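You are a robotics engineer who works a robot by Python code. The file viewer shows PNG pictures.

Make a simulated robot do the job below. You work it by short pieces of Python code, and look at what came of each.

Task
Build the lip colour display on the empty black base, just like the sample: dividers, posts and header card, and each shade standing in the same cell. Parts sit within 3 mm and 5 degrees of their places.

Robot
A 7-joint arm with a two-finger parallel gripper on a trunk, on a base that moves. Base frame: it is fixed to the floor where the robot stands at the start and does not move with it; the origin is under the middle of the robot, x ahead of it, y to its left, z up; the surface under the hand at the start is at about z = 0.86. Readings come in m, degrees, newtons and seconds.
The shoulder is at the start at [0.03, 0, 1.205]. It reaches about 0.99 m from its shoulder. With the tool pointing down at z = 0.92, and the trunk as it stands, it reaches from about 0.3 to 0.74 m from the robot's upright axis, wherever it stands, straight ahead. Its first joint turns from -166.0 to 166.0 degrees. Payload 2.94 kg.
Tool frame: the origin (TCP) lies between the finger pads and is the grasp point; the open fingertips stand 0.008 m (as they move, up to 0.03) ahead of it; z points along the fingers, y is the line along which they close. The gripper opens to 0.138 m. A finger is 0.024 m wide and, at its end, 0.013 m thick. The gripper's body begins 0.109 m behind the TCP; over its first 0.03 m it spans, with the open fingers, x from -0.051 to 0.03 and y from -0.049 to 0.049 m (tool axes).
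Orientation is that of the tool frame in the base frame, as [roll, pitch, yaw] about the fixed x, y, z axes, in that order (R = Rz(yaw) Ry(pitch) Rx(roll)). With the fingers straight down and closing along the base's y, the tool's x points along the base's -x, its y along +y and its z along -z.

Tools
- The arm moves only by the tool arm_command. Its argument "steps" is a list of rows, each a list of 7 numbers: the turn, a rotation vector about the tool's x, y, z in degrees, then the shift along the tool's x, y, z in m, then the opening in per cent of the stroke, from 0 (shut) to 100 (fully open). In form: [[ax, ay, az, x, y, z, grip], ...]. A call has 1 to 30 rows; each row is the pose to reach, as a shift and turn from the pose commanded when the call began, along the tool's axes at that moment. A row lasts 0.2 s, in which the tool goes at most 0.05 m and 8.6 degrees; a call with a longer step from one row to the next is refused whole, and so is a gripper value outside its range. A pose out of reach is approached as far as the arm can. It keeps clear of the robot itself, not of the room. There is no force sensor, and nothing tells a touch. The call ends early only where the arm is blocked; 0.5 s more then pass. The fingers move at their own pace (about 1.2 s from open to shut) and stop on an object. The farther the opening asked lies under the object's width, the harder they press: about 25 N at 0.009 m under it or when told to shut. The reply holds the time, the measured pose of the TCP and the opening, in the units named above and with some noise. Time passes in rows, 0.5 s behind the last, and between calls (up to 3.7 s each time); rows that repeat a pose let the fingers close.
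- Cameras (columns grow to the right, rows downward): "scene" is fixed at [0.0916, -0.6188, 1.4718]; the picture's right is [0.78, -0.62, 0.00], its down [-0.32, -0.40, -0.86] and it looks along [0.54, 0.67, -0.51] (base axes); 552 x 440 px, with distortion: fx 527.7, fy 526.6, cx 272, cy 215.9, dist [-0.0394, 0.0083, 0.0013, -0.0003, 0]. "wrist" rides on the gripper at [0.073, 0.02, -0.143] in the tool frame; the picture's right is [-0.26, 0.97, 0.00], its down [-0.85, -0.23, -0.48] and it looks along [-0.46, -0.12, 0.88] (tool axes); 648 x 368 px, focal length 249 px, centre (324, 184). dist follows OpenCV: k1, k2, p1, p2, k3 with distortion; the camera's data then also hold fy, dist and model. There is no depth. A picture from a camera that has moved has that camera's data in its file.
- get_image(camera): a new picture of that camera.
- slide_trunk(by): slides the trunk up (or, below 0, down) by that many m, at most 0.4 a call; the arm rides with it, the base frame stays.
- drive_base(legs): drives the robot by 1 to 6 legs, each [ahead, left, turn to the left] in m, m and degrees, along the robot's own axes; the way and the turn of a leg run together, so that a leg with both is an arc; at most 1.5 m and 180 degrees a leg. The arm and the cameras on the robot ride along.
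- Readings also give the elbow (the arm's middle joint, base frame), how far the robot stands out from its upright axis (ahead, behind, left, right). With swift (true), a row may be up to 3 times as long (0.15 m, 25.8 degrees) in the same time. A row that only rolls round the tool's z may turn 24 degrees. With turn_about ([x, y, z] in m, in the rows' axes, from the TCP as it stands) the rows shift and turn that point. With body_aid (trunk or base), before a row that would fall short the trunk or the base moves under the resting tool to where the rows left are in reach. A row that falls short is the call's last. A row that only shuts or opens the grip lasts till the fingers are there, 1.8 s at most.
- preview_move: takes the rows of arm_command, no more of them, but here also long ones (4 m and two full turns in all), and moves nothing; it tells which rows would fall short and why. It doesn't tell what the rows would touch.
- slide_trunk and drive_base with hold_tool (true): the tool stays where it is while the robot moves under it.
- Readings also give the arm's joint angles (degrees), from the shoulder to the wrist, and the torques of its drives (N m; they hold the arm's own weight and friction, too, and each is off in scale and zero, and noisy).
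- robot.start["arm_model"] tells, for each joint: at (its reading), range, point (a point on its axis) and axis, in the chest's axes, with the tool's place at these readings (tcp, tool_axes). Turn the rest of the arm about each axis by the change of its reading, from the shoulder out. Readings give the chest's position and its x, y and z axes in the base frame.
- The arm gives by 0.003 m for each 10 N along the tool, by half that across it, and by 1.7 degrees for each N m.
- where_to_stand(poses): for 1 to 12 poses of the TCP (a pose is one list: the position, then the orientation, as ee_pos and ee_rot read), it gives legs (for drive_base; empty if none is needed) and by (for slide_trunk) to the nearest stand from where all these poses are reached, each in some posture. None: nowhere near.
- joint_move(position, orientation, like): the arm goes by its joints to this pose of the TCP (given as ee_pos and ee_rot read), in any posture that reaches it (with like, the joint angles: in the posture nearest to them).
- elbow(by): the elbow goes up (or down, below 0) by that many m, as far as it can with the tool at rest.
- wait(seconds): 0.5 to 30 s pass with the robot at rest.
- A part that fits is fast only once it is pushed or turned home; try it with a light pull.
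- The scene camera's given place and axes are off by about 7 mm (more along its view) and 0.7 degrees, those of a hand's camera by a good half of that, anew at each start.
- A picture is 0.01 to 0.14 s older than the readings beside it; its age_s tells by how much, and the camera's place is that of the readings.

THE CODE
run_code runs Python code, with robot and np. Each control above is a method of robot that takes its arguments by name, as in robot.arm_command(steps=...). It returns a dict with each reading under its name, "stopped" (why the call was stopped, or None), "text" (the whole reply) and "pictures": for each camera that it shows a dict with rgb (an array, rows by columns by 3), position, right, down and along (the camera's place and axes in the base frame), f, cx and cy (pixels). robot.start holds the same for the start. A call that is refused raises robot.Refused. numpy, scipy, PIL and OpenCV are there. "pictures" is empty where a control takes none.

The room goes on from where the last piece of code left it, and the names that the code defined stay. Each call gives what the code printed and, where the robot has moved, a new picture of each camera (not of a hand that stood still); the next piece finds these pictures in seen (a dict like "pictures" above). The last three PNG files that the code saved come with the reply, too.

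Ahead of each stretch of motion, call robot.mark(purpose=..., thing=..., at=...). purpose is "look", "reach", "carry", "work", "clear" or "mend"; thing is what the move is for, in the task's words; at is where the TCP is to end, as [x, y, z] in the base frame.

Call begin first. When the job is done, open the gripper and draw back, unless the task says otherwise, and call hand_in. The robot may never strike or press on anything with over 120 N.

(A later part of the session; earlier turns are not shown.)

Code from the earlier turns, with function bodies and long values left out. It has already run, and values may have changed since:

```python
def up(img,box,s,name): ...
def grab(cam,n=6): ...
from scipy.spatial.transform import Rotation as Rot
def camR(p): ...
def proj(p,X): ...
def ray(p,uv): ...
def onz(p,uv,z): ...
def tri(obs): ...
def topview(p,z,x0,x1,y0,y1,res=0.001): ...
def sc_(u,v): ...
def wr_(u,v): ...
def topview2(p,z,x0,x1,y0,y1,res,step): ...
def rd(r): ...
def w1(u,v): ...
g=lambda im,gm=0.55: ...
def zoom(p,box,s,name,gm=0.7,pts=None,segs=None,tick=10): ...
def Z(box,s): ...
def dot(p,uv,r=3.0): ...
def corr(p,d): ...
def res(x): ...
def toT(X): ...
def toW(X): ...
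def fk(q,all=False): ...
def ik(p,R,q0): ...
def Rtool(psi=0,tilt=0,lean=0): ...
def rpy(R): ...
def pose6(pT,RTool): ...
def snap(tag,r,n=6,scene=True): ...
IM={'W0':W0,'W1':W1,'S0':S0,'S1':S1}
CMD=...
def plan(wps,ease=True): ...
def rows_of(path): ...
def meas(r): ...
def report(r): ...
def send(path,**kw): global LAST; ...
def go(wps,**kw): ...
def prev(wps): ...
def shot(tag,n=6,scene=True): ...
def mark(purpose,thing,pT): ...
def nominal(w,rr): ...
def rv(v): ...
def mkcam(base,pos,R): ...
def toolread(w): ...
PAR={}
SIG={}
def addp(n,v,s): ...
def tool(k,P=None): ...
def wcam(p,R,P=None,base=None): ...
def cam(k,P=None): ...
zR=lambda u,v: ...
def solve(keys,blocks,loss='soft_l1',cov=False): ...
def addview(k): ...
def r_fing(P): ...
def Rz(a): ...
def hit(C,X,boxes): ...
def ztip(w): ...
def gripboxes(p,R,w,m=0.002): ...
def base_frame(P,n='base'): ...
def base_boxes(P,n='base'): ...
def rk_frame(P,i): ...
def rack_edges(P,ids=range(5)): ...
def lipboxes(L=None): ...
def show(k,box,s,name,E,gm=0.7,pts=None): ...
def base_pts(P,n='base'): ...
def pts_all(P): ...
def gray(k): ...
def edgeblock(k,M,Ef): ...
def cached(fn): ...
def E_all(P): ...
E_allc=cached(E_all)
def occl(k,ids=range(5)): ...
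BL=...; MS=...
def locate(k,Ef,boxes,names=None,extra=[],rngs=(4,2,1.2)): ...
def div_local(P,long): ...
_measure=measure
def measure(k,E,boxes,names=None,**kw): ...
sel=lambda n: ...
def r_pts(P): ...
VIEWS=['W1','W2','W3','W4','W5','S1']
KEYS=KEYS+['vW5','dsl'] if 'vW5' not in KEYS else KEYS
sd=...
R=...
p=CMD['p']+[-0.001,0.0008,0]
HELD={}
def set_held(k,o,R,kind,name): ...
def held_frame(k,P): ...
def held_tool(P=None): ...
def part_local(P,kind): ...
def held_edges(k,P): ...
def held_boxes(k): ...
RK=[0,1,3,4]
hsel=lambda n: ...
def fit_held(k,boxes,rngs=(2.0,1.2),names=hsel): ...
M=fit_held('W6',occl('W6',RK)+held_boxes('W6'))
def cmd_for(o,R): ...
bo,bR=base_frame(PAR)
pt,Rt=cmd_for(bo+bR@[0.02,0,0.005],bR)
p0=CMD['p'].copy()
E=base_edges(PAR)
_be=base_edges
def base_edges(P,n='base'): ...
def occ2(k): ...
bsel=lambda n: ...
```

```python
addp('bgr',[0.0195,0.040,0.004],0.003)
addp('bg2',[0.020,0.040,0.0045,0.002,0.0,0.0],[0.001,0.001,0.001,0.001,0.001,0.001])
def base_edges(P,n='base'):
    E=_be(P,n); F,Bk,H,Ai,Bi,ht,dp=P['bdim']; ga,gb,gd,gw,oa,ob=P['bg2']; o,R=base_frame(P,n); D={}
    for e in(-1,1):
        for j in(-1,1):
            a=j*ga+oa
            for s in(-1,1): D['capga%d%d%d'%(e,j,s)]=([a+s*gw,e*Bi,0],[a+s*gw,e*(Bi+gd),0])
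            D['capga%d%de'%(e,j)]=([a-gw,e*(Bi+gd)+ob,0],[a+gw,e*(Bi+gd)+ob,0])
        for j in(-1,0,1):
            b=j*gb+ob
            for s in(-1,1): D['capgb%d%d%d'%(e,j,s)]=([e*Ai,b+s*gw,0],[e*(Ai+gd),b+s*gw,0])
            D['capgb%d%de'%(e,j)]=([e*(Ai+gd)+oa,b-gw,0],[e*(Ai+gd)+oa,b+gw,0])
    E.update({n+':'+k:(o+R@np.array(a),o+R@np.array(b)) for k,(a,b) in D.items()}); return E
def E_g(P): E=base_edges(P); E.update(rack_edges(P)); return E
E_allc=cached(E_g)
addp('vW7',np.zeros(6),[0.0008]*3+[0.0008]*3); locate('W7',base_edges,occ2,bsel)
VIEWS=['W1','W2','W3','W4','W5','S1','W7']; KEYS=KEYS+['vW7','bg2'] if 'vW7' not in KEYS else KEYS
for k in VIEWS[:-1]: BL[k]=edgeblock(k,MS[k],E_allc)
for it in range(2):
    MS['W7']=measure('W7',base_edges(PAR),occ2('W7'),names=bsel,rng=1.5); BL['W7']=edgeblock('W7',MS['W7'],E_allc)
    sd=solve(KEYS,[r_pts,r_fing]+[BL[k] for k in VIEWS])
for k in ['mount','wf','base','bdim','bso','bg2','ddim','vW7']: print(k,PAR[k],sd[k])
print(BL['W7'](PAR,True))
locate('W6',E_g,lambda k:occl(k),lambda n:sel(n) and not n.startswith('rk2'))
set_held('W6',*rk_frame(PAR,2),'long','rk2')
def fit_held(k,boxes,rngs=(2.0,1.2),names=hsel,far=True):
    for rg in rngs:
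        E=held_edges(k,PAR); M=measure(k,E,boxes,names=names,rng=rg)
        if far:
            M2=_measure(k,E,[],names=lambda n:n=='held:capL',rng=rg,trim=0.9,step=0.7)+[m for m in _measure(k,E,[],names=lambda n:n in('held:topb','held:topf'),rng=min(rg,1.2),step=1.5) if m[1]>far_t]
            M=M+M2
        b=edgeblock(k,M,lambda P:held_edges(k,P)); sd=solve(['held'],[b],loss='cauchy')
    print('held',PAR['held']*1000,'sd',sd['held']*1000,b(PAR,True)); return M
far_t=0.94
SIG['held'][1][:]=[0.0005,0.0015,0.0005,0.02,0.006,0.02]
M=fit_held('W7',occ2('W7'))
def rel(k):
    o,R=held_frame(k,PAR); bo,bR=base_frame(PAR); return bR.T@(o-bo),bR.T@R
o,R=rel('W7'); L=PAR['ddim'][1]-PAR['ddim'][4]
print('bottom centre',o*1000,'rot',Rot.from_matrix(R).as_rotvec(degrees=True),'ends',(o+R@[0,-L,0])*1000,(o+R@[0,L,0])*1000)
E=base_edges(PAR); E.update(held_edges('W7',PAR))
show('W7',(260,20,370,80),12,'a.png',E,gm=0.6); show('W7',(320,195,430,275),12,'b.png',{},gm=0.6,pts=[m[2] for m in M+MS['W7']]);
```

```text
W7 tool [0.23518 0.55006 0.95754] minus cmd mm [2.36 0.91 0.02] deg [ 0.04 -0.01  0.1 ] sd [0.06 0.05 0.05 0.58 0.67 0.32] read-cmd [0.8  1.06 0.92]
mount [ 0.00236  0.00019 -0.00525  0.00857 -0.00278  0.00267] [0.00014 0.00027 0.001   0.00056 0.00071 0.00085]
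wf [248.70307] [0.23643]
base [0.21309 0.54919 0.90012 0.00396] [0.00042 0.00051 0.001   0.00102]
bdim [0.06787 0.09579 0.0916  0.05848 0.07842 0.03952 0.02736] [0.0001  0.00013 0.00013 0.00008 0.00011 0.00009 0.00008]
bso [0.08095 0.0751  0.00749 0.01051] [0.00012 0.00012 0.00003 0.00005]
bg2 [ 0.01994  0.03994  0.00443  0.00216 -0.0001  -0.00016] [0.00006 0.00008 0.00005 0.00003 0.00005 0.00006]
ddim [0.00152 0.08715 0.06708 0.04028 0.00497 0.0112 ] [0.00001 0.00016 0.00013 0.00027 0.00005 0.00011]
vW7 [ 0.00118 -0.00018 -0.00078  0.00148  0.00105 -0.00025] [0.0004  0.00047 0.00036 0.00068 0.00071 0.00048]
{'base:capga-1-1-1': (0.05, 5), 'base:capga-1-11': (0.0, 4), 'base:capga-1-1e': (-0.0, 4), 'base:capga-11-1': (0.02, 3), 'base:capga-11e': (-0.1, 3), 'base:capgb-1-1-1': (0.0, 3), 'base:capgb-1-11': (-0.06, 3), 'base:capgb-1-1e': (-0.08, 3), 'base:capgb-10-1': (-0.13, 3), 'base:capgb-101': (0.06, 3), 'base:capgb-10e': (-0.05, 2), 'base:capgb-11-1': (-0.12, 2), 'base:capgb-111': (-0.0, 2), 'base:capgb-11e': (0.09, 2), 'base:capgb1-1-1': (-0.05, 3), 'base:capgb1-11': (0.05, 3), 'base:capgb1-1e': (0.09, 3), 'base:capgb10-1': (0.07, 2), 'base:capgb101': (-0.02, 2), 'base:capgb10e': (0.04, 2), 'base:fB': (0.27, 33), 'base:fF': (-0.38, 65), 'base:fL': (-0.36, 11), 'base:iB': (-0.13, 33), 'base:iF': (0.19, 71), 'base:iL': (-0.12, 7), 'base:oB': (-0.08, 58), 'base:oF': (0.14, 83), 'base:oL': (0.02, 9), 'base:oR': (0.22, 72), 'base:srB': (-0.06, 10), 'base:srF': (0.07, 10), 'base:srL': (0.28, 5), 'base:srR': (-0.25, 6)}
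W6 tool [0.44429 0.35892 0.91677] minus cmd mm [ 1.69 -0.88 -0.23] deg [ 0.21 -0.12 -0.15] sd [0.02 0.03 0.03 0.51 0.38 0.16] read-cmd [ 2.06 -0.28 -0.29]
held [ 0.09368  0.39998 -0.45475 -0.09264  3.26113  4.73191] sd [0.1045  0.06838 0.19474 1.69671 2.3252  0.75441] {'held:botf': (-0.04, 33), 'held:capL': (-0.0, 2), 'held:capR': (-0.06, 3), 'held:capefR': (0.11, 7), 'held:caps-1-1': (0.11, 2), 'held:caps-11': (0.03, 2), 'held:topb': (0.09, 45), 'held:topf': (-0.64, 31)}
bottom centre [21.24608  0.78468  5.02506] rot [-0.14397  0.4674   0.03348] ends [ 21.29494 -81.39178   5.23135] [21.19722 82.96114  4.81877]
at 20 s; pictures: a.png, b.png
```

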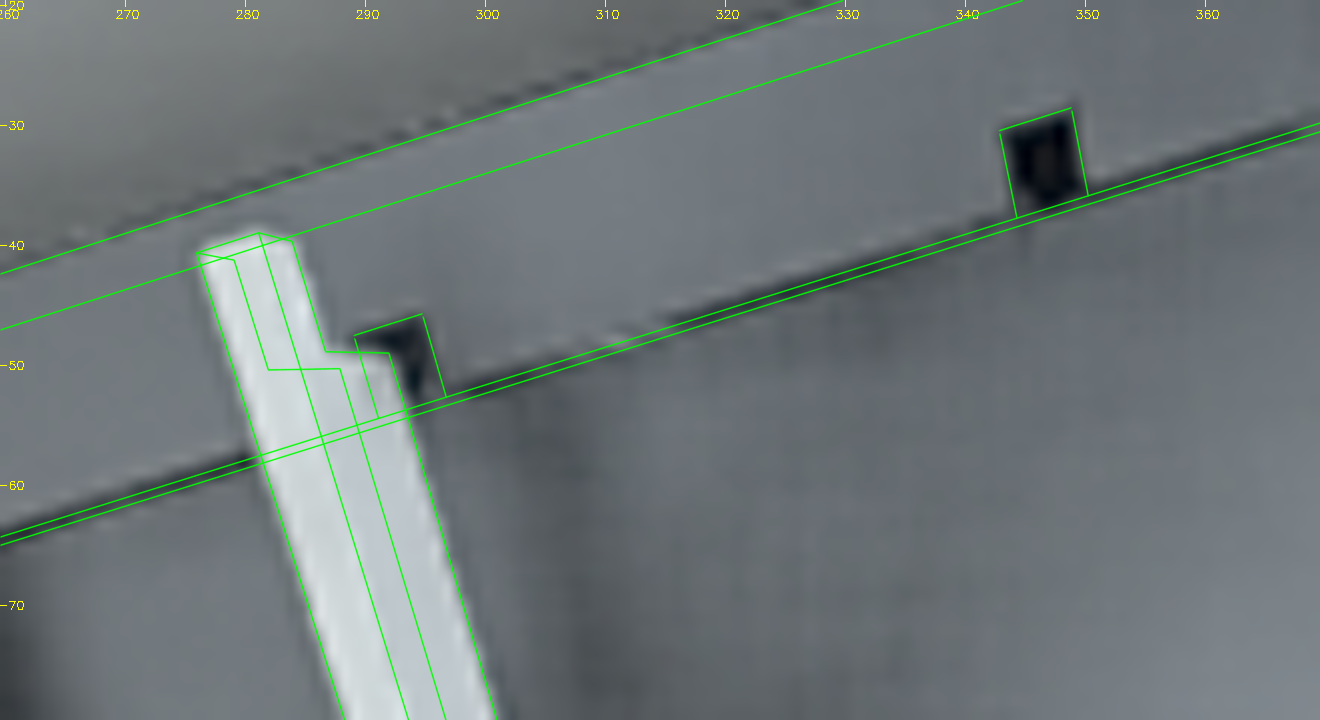

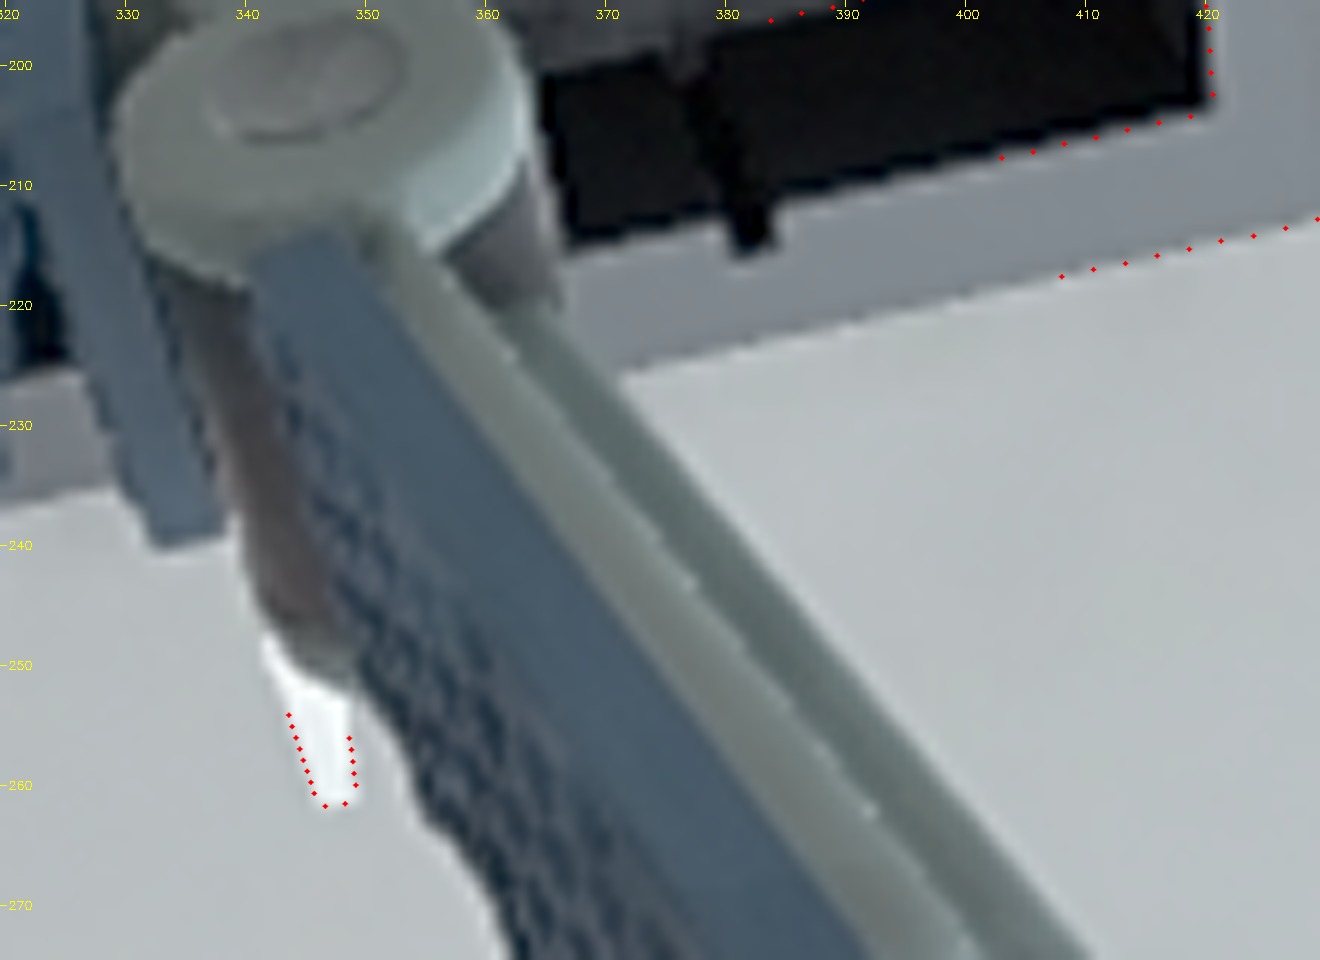

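```python
def nudge_pose(k,target_o,target_R=None,gain=1.0,rotmask=(1,1,1)):
    """new command so that held frame reaches target (base frame coordinates)"""
    o,R=held_frame(k,PAR); bo,bR=base_frame(PAR); to=bo+bR@np.array(target_o)
    w=np.zeros(3) if target_R is None else Rot.from_matrix(bR@target_R@R.T).as_rotvec()*np.array(rotmask)
    p,Rt=tool(k); dR=rv(w); pn=to+dR@(p-o)
    return CMD['p']+(pn-p)*gain,dR@CMD['R']
def view(tag,scene=True,sp=0.0012):
    shot(tag,scene=scene); k='W'+tag; addview(k); addp('v'+k,np.zeros(6),[sp]*3+[0.001]*3); return k
def seed_from(k,k0):
    # start the view's pose from the last located view plus the commanded change
    p0,R0=tool(k0); c0,C0=IM[k0]['cmd']; c1,C1=IM[k]['cmd']; p,R=IM[k]['t0']; PAR['v'+k][:3]=p0+(c1-c0)-p
p,R=nudge_pose('W7',[0.01985,-0.00015,0.0015],np.eye(3),rotmask=(1,0.5,1))
r=send([(CMD['p']+(p-CMD['p'])*[1,1,0.5],R,0),(p,R,0)])
k=view('8'); seed_from(k,'W7'); locate(k,base_edges,occ2,bsel,rngs=(2.5,1.2))
hsel2=lambda n: hsel(n) and n!='held:topf'
M=fit_held(k,occ2(k),names=hsel2,rngs=(1.2,))
def prel(k,L=None):
    o,R=rel(k); L=L or PAR['ddim'][1]-PAR['ddim'][4]
    print('bottom centre',np.round(o*1000,2),'rot',np.round(Rot.from_matrix(R).as_rotvec(degrees=True),2),'ends',np.round((o+R@[0,-L,0])*1000,2),np.round((o+R@[0,L,0])*1000,2))
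prel(k)
E=base_edges(PAR); E.update(held_edges(k,PAR))
show(k,(260,20,370,80),12,'a.png',E,gm=0.6); show(k,(260,20,370,80),12,'b.png',{},gm=0.6);
```

```text
t 20.4 stop None cmd [0.23121 0.54808 0.954  ] err mm [ 1.  -0.7  0.2] deg [-0.1   0.11  0.16] w 0.0026 q [-25.6, 27.3, 3.7, 121.8, -2.3, 31.3, -59.5] tq [0.28, -13.69, 0.36, -3.54, 0.03, 0.09, 0.2] chestz 1.204 {"joints allow a turn about the tool's z of": [290.0, -170.0]}
W8 tool [0.23249 0.54743 0.95346] minus cmd mm [ 1.28 -0.65 -0.54] deg [-0.09  0.14  0.18] sd [0.06 0.05 0.05 0.68 0.78 0.31] read-cmd [ 1.72 -0.19  0.59]
held [ 0.12241  0.4912  -0.53032  1.86601  3.63663  3.52184] sd [0.10496 0.06492 0.19653 1.7548  2.34778 0.63048] {'held:botf': (-0.02, 33), 'held:capL': (-0.01, 2), 'held:capR': (-0.09, 3), 'held:capefR': (0.07, 7), 'held:caps-1-1': (0.16, 2), 'held:caps-11': (-0.02, 2), 'held:topb': (-0.1, 45), 'held:topf': (0.17, 6)}
bottom centre [18.87 -1.79  0.89] rot [-0.12  0.32  0.13] ends [ 19.05 -83.97   1.06] [18.69 80.38  0.73]
at 20 s; pictures: scene, wrist, a.png, b.png
```

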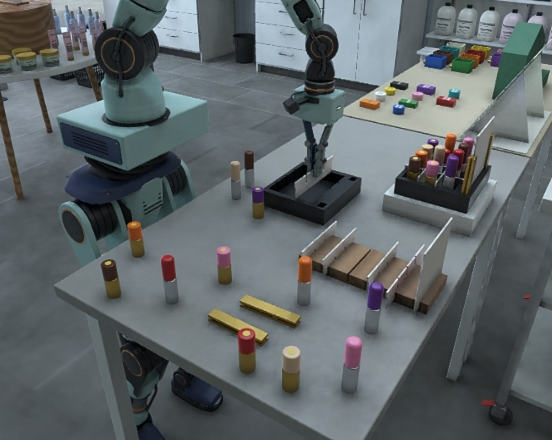

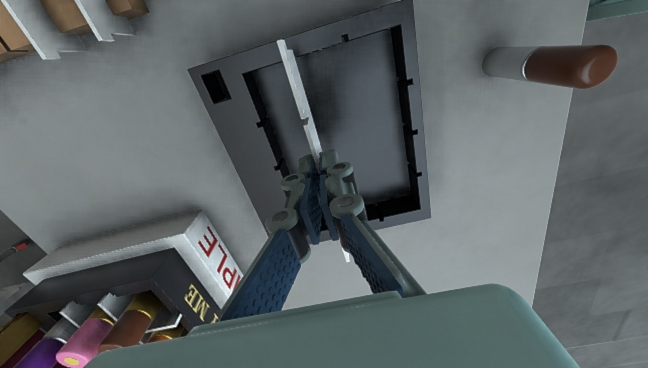

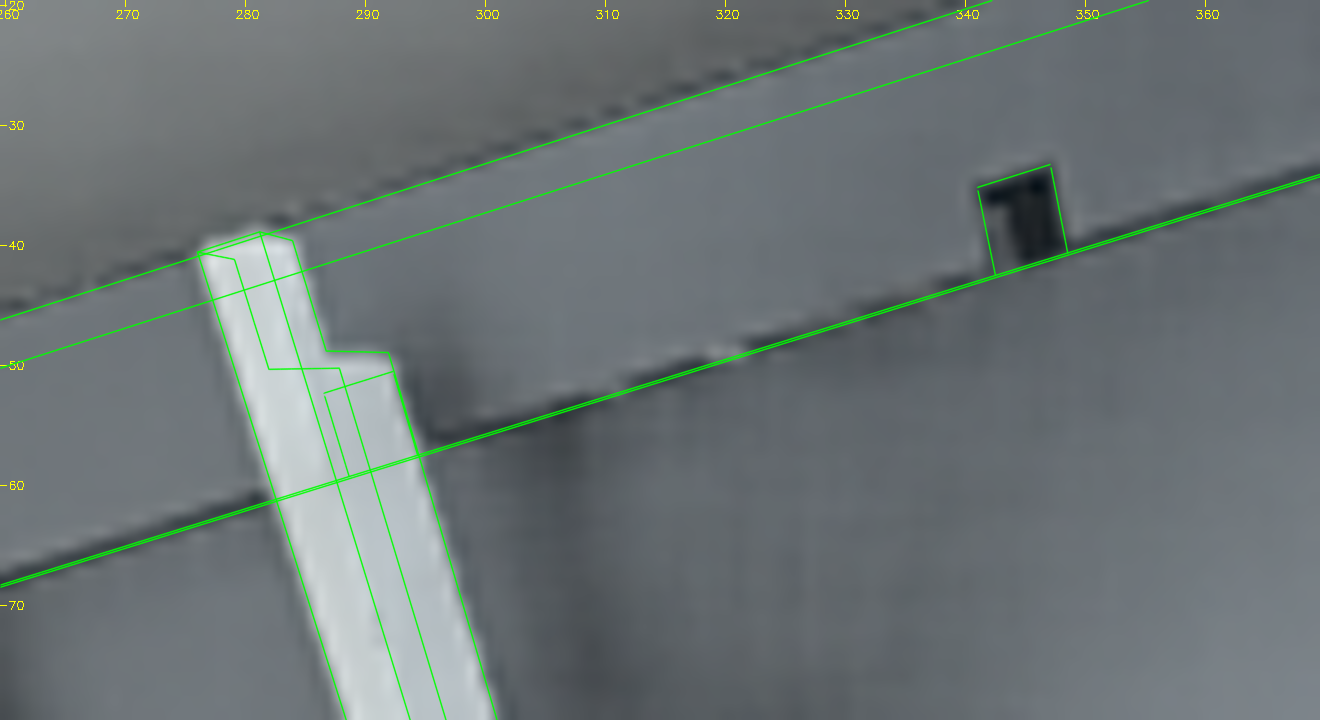

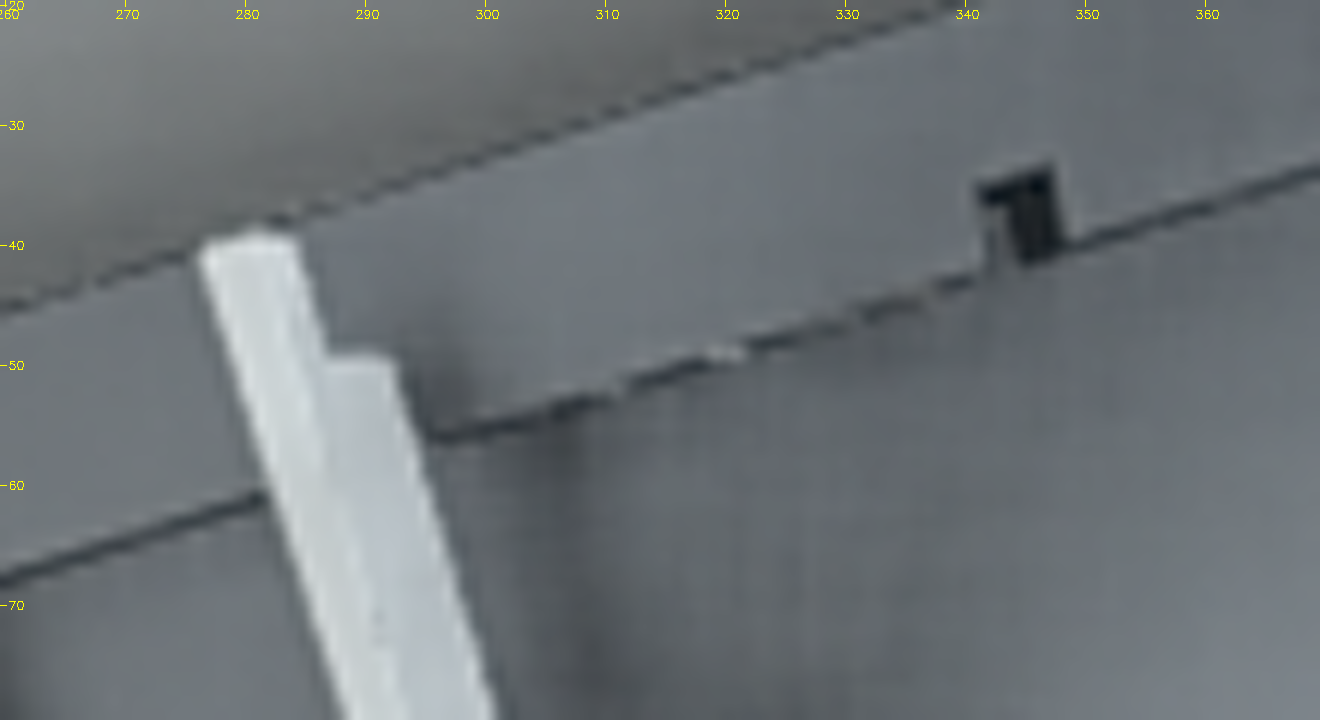

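```python
for i in range(3):
    LAST=robot.wait(seconds=0.5); report(LAST)
    k=view('8%d'%i,scene=False); IM['S8%d'%i]=None; seed_from(k,'W8'); locate(k,base_edges,occ2,bsel,rngs=(2.5,1.2)); prel(k)
```

```text
t 20.9 stop None cmd [0.23121 0.54808 0.954  ] err mm [ 1.  -0.3  0.4] deg [-0.1   0.11  0.16] w 0.0026 q [-25.6, 27.3, 3.7, 121.8, -2.4, 31.3, -59.4] tq [0.25, -14.15, 0.04, -3.48, -0.02, 0.03, 0.23] chestz 1.204 {}
W80 tool [0.23271 0.5475  0.95354] minus cmd mm [ 1.5  -0.58 -0.47] deg [-0.09  0.07  0.16] sd [0.06 0.05 0.05 0.67 0.76 0.31] read-cmd [1.81 0.11 0.8 ]
bottom centre [19.15 -1.73  0.97] rot [-0.12  0.25  0.11] ends [ 19.31 -83.9    1.13] [19.   80.45  0.8 ]
t 21.4 stop None cmd [0.23121 0.54808 0.954  ] err mm [ 1.1 -0.4  0.4] deg [-0.1   0.11  0.16] w 0.0026 q [-25.6, 27.3, 3.7, 121.8, -2.4, 31.3, -59.4] tq [0.12, -14.01, -0.11, -3.56, -0.01, 0.04, 0.17] chestz 1.204 {}
W81 tool [0.23278 0.54751 0.95353] minus cmd mm [ 1.56 -0.57 -0.47] deg [-0.08  0.09  0.17] sd [0.06 0.05 0.05 0.67 0.77 0.31] read-cmd [1.81 0.11 0.8 ]
bottom centre [19.2  -1.7   0.96] rot [-0.1   0.27  0.12] ends [ 19.37 -83.88   1.11] [19.04 80.47  0.82]
t 21.9 stop None cmd [0.23121 0.54808 0.954  ] err mm [ 1.1 -0.4  0.4] deg [-0.1   0.11  0.16] w 0.0026 q [-25.6, 27.3, 3.7, 121.8, -2.4, 31.3, -59.4] tq [0.12, -13.84, 0.24, -3.49, 0.02, 0.03, 0.2] chestz 1.204 {}
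W82 tool [0.23277 0.5475  0.95353] minus cmd mm [ 1.56 -0.58 -0.48] deg [-0.08  0.08  0.17] sd [0.06 0.05 0.05 0.67 0.77 0.31] read-cmd [1.81 0.11 0.8 ]
bottom centre [19.2  -1.71  0.96] rot [-0.1   0.27  0.11] ends [ 19.36 -83.89   1.1 ] [19.04 80.46  0.81]
at 22 s; pictures: scene, wrist
```

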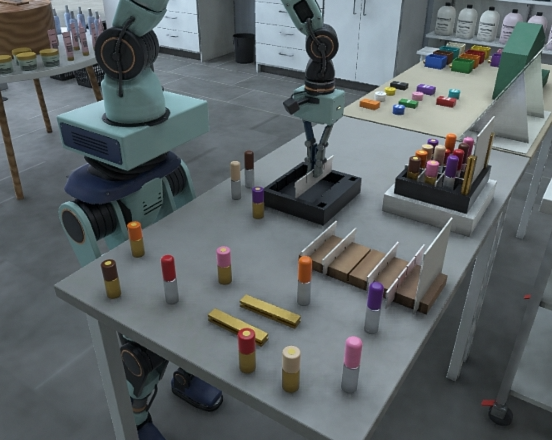

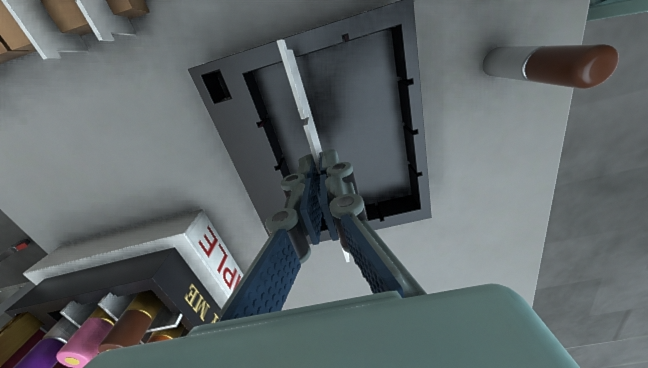

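```python
p,R=nudge_pose('W82',[0.01985,-0.00015,0.0010]); print((p-CMD['p'])*1000)
r=send([(p,R,0)])
k=view('9',scene=False); seed_from(k,'W82'); locate(k,base_edges,occ2,bsel,rngs=(2.5,1.2)); prel(k)
```

```text
[0.64298 1.56452 0.04133]
t 22.4 stop None cmd [0.23186 0.54964 0.95405] err mm [ 1.2 -0.1 -1.1] deg [-0.1   0.11  0.16] w 0.0026 q [-25.9, 27.5, 3.7, 121.5, -2.4, 31.4, -59.2] tq [-0.08, -13.42, 0.25, -3.67, 0.01, 0.14, 0.24] chestz 1.204 {"joints allow a turn about the tool's z of": [290.0, -170.0]}
W9 tool [0.23313 0.54926 0.95344] minus cmd mm [ 1.28 -0.38 -0.6 ] deg [-0.13  0.11  0.17] sd [0.06 0.05 0.05 0.66 0.78 0.31] read-cmd [ 1.35  0.83 -0.83]
bottom centre [19.55 -0.    0.87] rot [-0.15  0.29  0.12] ends [ 19.71 -82.18   1.1 ] [19.38 82.18  0.65]
at 22 s; pictures: scene, wrist
```

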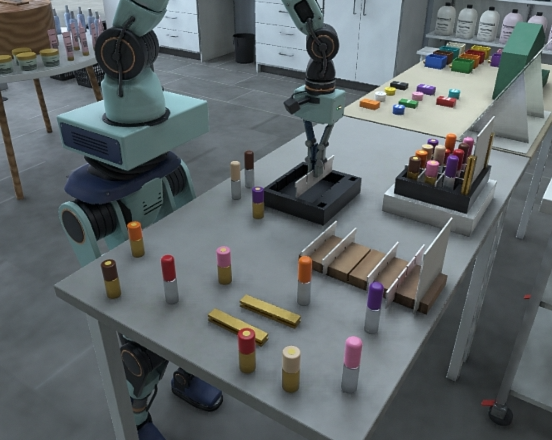

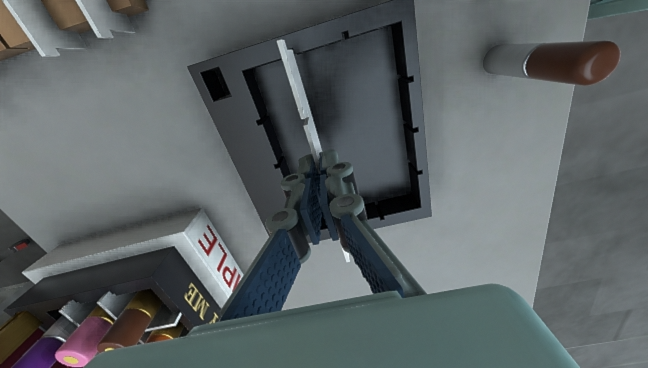

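```python
p=CMD['p']+[0.0002,-0.0001,-0.0035]
r=send([(CMD['p']+[0.0002,-0.0001,-0.0015],CMD['R'],0),(p,CMD['R'],0)])
k=view('10',scene=False); seed_from(k,'W9'); locate(k,base_edges,occ2,bsel,rngs=(3.5,2,1.2)); M=fit_held(k,occ2(k),names=hsel2,rngs=(2,1.2,)); prel(k)
E=base_edges(PAR); E.update(held_edges(k,PAR))
show(k,(260,20,370,80),12,'a.png',{},gm=0.6);
```

```text
t 23.1 stop None cmd [0.23206 0.54954 0.95055] err mm [ 1.  -0.8 -0.9] deg [-0.1   0.11  0.16] w 0.0026 q [-25.8, 28.1, 3.7, 121.5, -2.5, 30.8, -59.2] tq [-0.11, -13.97, -0.24, -3.2, -0.1, -0.07, 0.21] chestz 1.204 {"joints allow a turn about the tool's z of": [290.0, -170.0]}
W10 tool [0.23403 0.54911 0.94985] minus cmd mm [ 1.97 -0.43 -0.69] deg [-0.12  0.18  0.15] sd [0.06 0.04 0.05 0.65 0.76 0.3 ] read-cmd [-0.28 -0.68 -1.16]
held [ 0.12148  0.53602 -0.52267 -0.05043  3.85002  3.73564] sd [0.10418 0.06482 0.19464 1.75817 2.32418 0.63714] {'held:botf': (-0.01, 32), 'held:capL': (-0.01, 2), 'held:capR': (-0.05, 3), 'held:capefR': (0.08, 7), 'held:caps-1-1': (0.13, 2), 'held:caps-11': (-0.01, 2), 'held:topb': (-0.1, 45), 'held:topf': (0.39, 8)}
bottom centre [20.33 -0.14 -2.72] rot [-0.15  0.47  0.09] ends [ 20.46 -82.31  -2.5 ] [20.21 82.04 -2.94]
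at 23 s; pictures: scene, wrist, a.png
```

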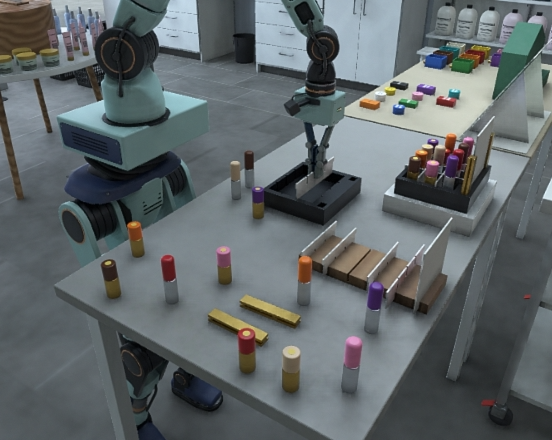

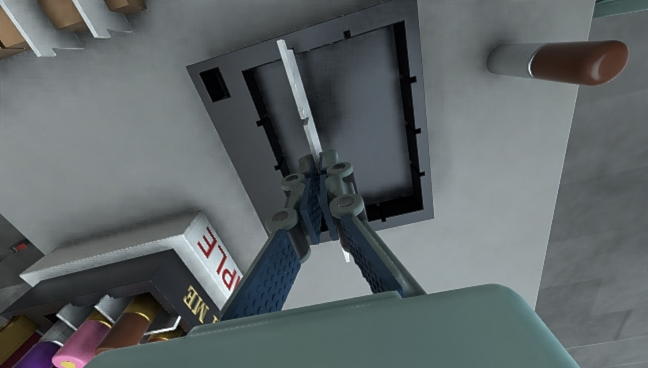

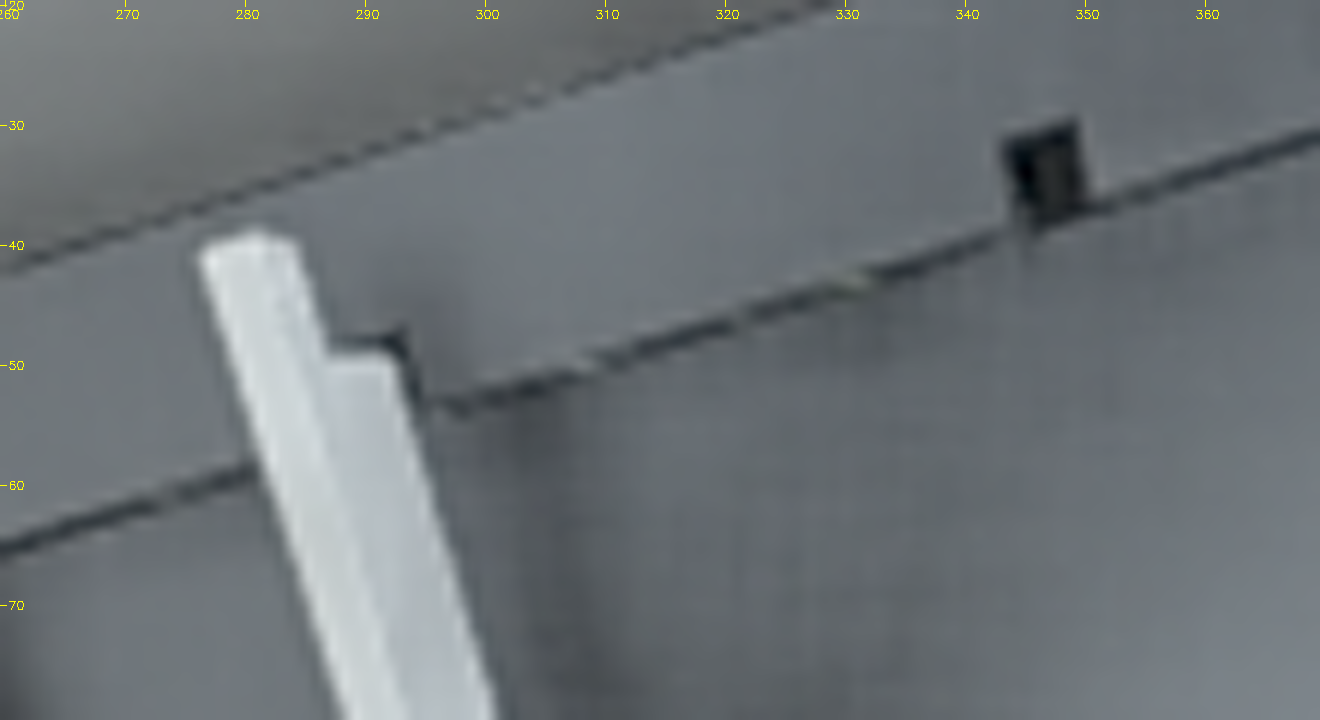

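```python
p0=CMD['p'].copy()
r=go([dict(p=p0+[-0.0005,0,-0.004],v=0.004,r=0),dict(p=p0+[-0.0005,0,-0.0255],v=0.006)])
k=view('11'); seed_from(k,'W10'); locate(k,base_edges,occ2,bsel,rngs=(4,2,1.2)); M=fit_held(k,occ2(k),names=hsel2,rngs=(2,1.2,)); prel(k)
E=base_edges(PAR); E.update(held_edges(k,PAR))
show(k,(150,0,470,280),4,'a.png',{},gm=0.6); zoom(IM['S11'],(255,140,370,232),10,'b.png',0.7);
```

```text
t 24.6 stop None cmd [0.23156 0.54954 0.92505] err mm [0.8 0.7 0.7] deg [-0.1   0.11  0.16] w 0.0026 q [-26.1, 31.4, 3.5, 121.6, -2.9, 27.3, -58.7] tq [0.08, -14.26, 0.21, -2.87, -0.02, -0.04, 0.18] chestz 1.204 {"joints allow a turn about the tool's z of": [290.0, -170.0]}
W11 tool [0.23294 0.5501  0.92517] minus cmd mm [1.38 0.56 0.12] deg [-0.12  0.03  0.2 ] sd [0.04 0.03 0.04 0.62 0.69 0.26] read-cmd [ 1.55 -0.32  0.21]
held [ 0.11201  0.55236 -0.48795 -0.53691  3.31202  3.75489] sd [0.10524 0.0649  0.1955  1.76065 2.31833 0.63604] {'held:botf': (-0.02, 32), 'held:capL': (-0.01, 2), 'held:capR': (-0.11, 3), 'held:capefR': (0.03, 7), 'held:caps-1-1': (0.09, 2), 'held:caps-11': (0.01, 2), 'held:topb': (-0.09, 45), 'held:topf': (0.39, 8)}
bottom centre [ 19.37   0.86 -27.44] rot [-0.12  0.35  0.13] ends [ 19.55 -81.31 -27.27] [ 19.18  83.04 -27.62]
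at 25 s; pictures: scene, wrist, a.png, b.png
```

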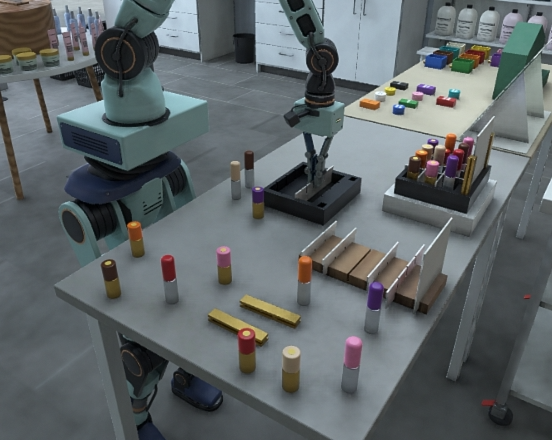

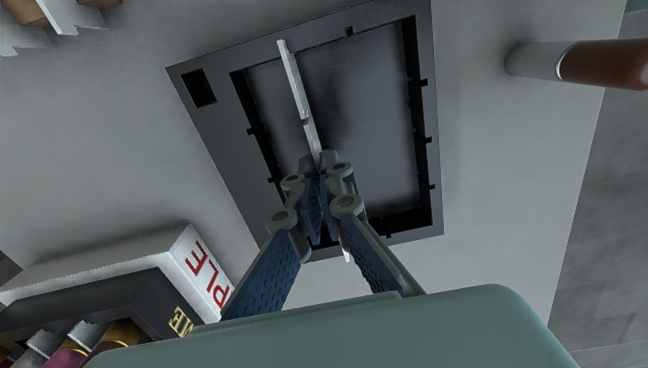

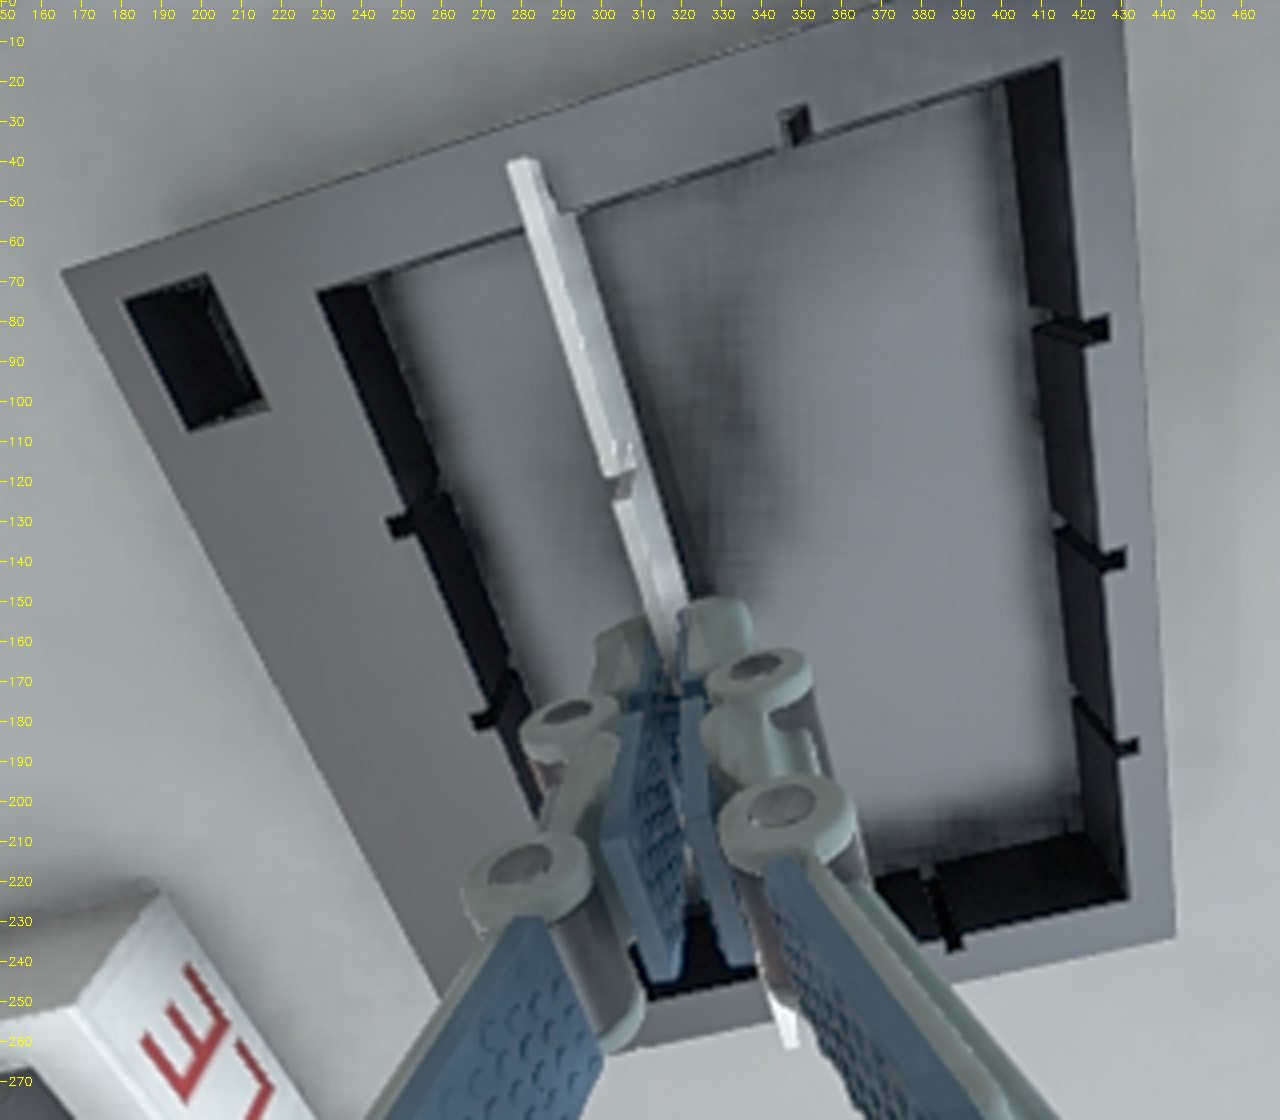

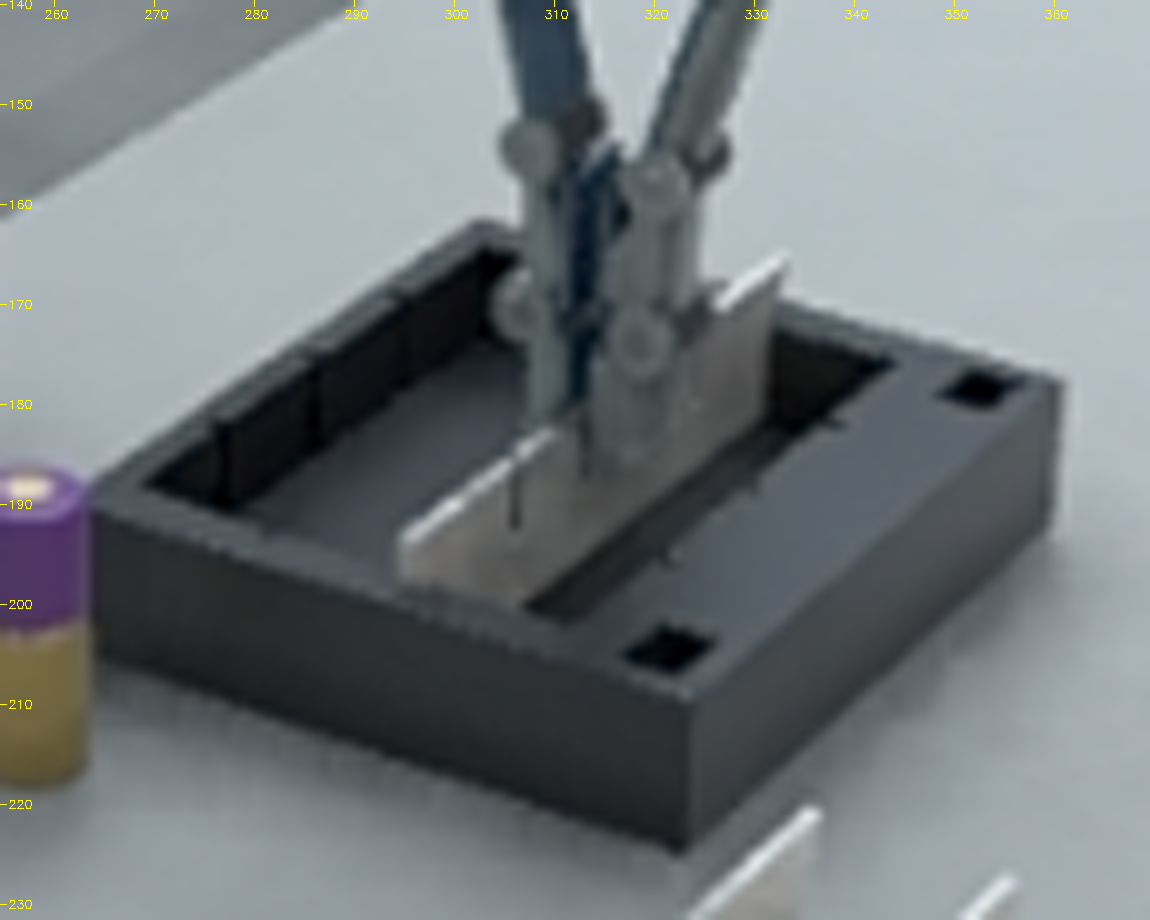

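```python
mark('work','long divider',CMD['p']+[0.0003,-0.001,-0.0004])
r=send([(CMD['p']+[0.0003,-0.001,-0.0004],CMD['R'],0)])
k=view('12',scene=False); seed_from(k,'W11'); locate(k,base_edges,occ2,bsel,rngs=(2.5,1.2)); M=fit_held(k,occ2(k),names=hsel2,rngs=(1.2,)); prel(k)
```

```text
t 25.1 stop None cmd [0.23186 0.54854 0.92465] err mm [ 1.   0.1 -0.2] deg [-0.1   0.01  0.16] w 0.0026 q [-25.9, 31.5, 3.5, 121.8, -3.0, 27.1, -58.8] tq [-0.01, -14.66, 0.03, -2.42, 0.0, 0.01, 0.13] chestz 1.204 {"joints allow a turn about the tool's z of": [290.0, -170.0]}
W12 tool [0.23298 0.54876 0.92394] minus cmd mm [ 1.13  0.21 -0.7 ] deg [-0.1   0.04  0.19] sd [0.04 0.03 0.04 0.62 0.67 0.26] read-cmd [ 0.49 -0.45  0.36]
held [ 0.14681  0.54943 -0.56841 -1.44766  4.10994  4.25811] sd [0.10717 0.06565 0.19841 1.76673 2.33913 0.66809] {'held:botf': (-0.01, 31), 'held:capL': (-0.01, 2), 'held:capR': (-0.14, 3), 'held:capefR': (0.06, 7), 'held:caps-1-1': (0.15, 2), 'held:caps-11': (-0.01, 2), 'held:topb': (-0.1, 45), 'held:topf': (0.54, 8)}
bottom centre [ 19.39  -0.5  -28.59] rot [-0.15  0.42  0.1 ] ends [ 19.53 -82.67 -28.38] [ 19.26  81.68 -28.8 ]
at 25 s; pictures: scene, wrist
```

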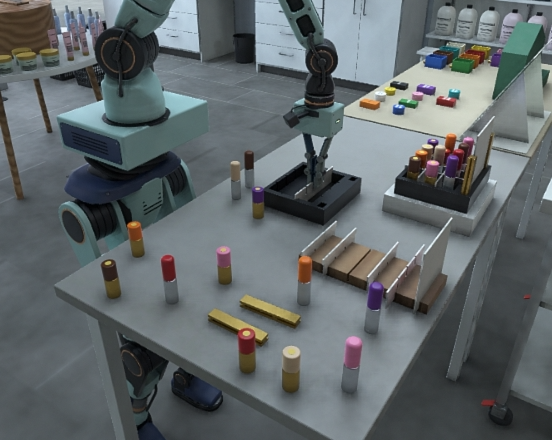

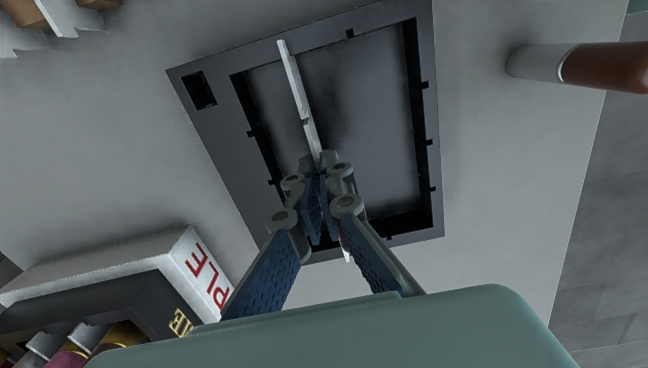

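```python
PLACED={'L1':rel('W12')}
k='W5'; p,R=tool(k)
segs=[]
for y in(0.03,0.035,0.04,0.045):
    for s in(-1,1): segs.append((p+R@[0.012,s*y,-0.05],p+R@[0.012,s*y,-0.109]))
for z in(-0.05,-0.073,-0.09,-0.109): segs.append((p+R@[0.012,-0.045,z],p+R@[0.012,0.045,z]))
zoom(cam('S5'),(335,175,405,270),12,'a.png',0.7,segs=segs); zoom(cam('W5'),(170,190,470,340),5,'b.png',0.7,segs=segs);
```

```text
at 25 s; pictures: a.png, b.png
```

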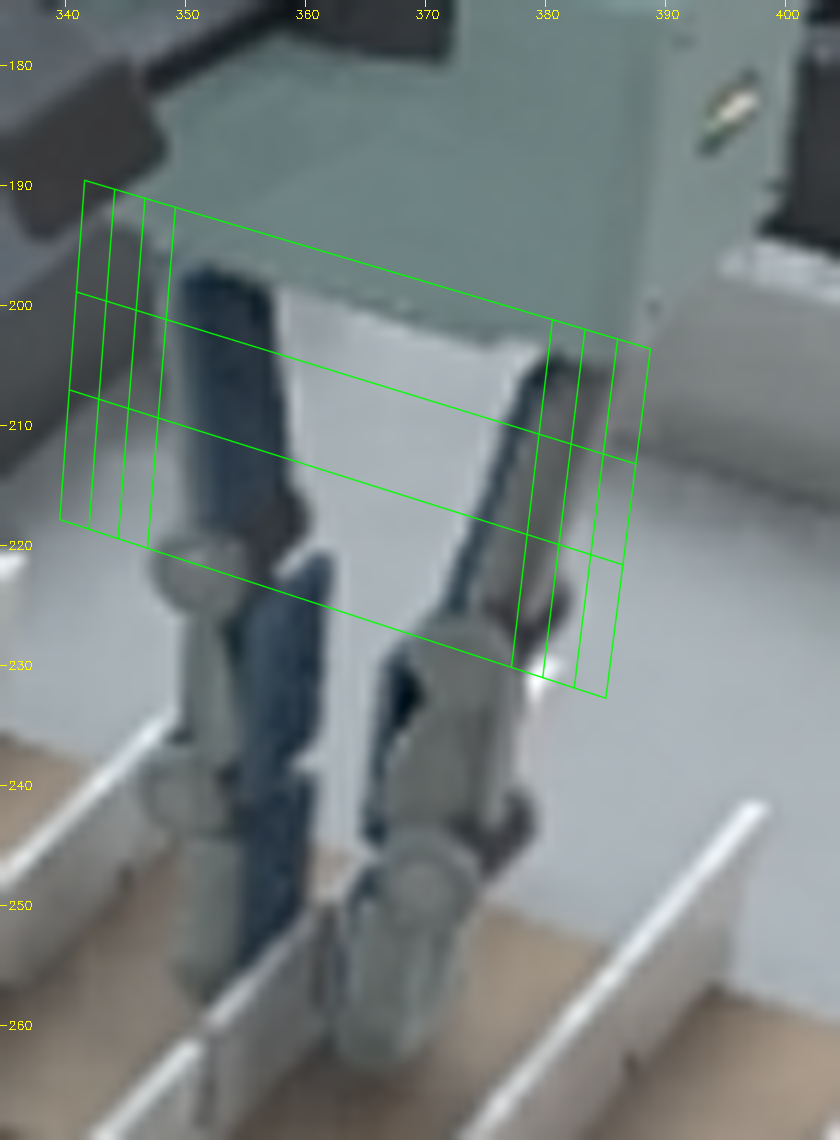

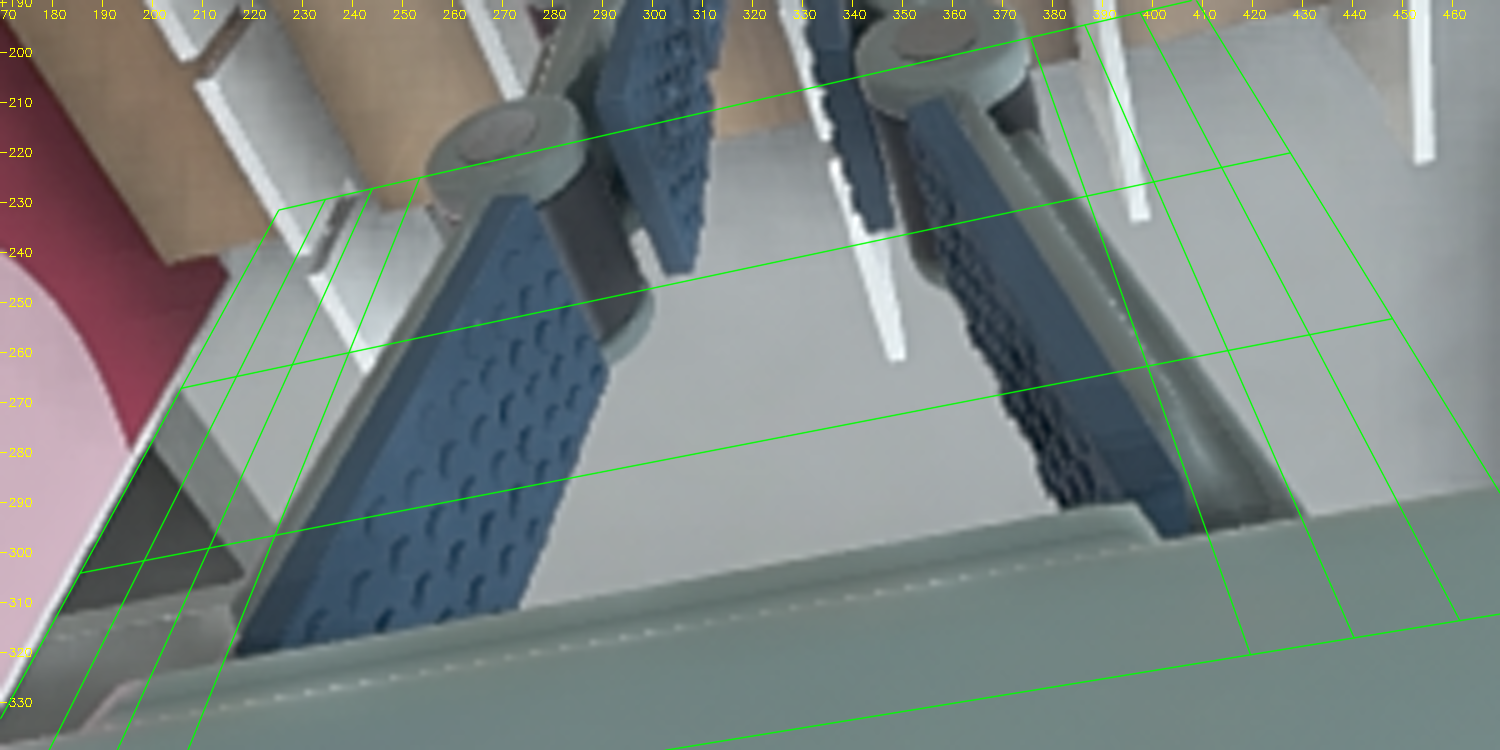

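```python
OFF=np.array([0.0017,-0.0002,-0.0002])
def release(gw,n=1):
    return [(CMD['p'].copy(),CMD['R'],gw)]*n
def chain(first,wps):
    """rows 'first' followed by a planned path from their end"""
    old=dict(CMD); CMD['p'],CMD['R'],CMD['g']=first[-1]; path=first+plan(wps); CMD.update(old); return path
def closing(path,gw=0.0,n=3): return path+[(path[-1][0],path[-1][1],gw)]*n
mark('clear','long divider',CMD['p']+[0,0,0.04])
p0=CMD['p'].copy()
send(chain(release(0.014,2),[dict(p=p0+[0,0,0.035],v=0.02)]))
HELD.clear()
k=view('13',scene=False); seed_from(k,'W12')
o,R=rk_frame(PAR,4); tg=np.array([o[0]-0.0003,o[1],0.917])-OFF
mark('reach','second long divider',tg)
r=go([dict(p=[0.30,0.51,0.975],r=0.04),dict(p=[tg[0]-0.001,tg[1],0.972],R=Rtool(89.5),r=0.025),dict(p=tg,v=0.022)])
k=view('14'); locate(k,E_g,lambda k:occl(k,RK),lambda n:sel(n) and not n.startswith('rk2'))
print(BL[k](PAR,True))
show(k,(150,0,648,310),3.1,'a.png',rack_edges(PAR,RK)); zoom(IM['W13'],(150,0,470,280),4,'b.png',0.6);
```

```text
t 26.8 stop None cmd [0.23186 0.54854 0.95965] err mm [ 1.8 -0.2  0.5] deg [-0.1   0.01  0.16] w 0.014 q [-25.2, 26.6, 4.2, 121.6, -2.6, 32.1, -59.1] tq [0.22, -13.47, 0.18, -3.83, 0.02, 0.11, 0.18] chestz 1.2039 {"joints allow a turn about the tool's z of": [290.0, -170.0]}
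t 29.8 stop None cmd [0.53348 0.35862 0.9172 ] err mm [ 0.9 -0.3 -0.4] deg [-0.1  0.  -0. ] w 0.014 q [0.5, 62.9, 2.3, 57.7, -2.5, 59.4, -87.6] tq [0.0, -22.89, 0.28, -5.41, -0.03, -0.08, 0.2] chestz 1.2043 {"joints allow a turn about the tool's z of": [280.0, -100.0]}
W14 tool [0.53547 0.35709 0.91712] minus cmd mm [ 1.99 -1.52 -0.08] deg [ 0.02 -0.02 -0.07] sd [0.02 0.04 0.08 0.36 0.45 0.19] read-cmd [0.71 0.47 0.34]
{'base:oB': (-0.23, 14), 'base:oR': (-0.03, 6), 'base:srB': (0.28, 6), 'base:srL': (0.26, 4), 'base:srR': (0.36, 2), 'base:tB': (-0.1, 13), 'base:tR': (-0.07, 25), 'rk0:botb': (0.38, 6), 'rk0:capL': (0.4, 2), 'rk0:capebL': (-0.41, 2), 'rk0:earbL': (-0.14, 4), 'rk0:endbL': (0.1, 10), 'rk0:topb': (0.09, 81), 'rk0:topf': (-0.08, 81), 'rk1:botb': (0.17, 3), 'rk1:capL': (0.41, 2), 'rk1:capR': (-0.18, 4), 'rk1:capebL': (-0.16, 1), 'rk1:capebR': (0.03, 7), 'rk1:earbL': (0.09, 2), 'rk1:endbL': (0.05, 8), 'rk1:topb': (0.06, 80), 'rk1:topf': (-0.15, 80), 'rk3:botb': (0.17, 6), 'rk3:capR': (0.15, 3), 'rk3:capebR': (-0.48, 4), 'rk3:endbR': (-0.3, 2), 'rk3:topb': (0.11, 44), 'rk3:topf': (-0.02, 48), 'rk4:botf': (0.23, 15), 'rk4:capR': (-0.23, 3), 'rk4:capefR': (-0.04, 7), 'rk4:caps-1-1': (-0.21, 2), 'rk4:caps-11': (0.16, 2), 'rk4:caps0-1': (-0.04, 2), 'rk4:caps01': (0.47, 2), 'rk4:topb': (-0.14, 48), 'rk4:topf': (-0.08, 39)}
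at 30 s; pictures: scene, wrist, a.png, b.png
```

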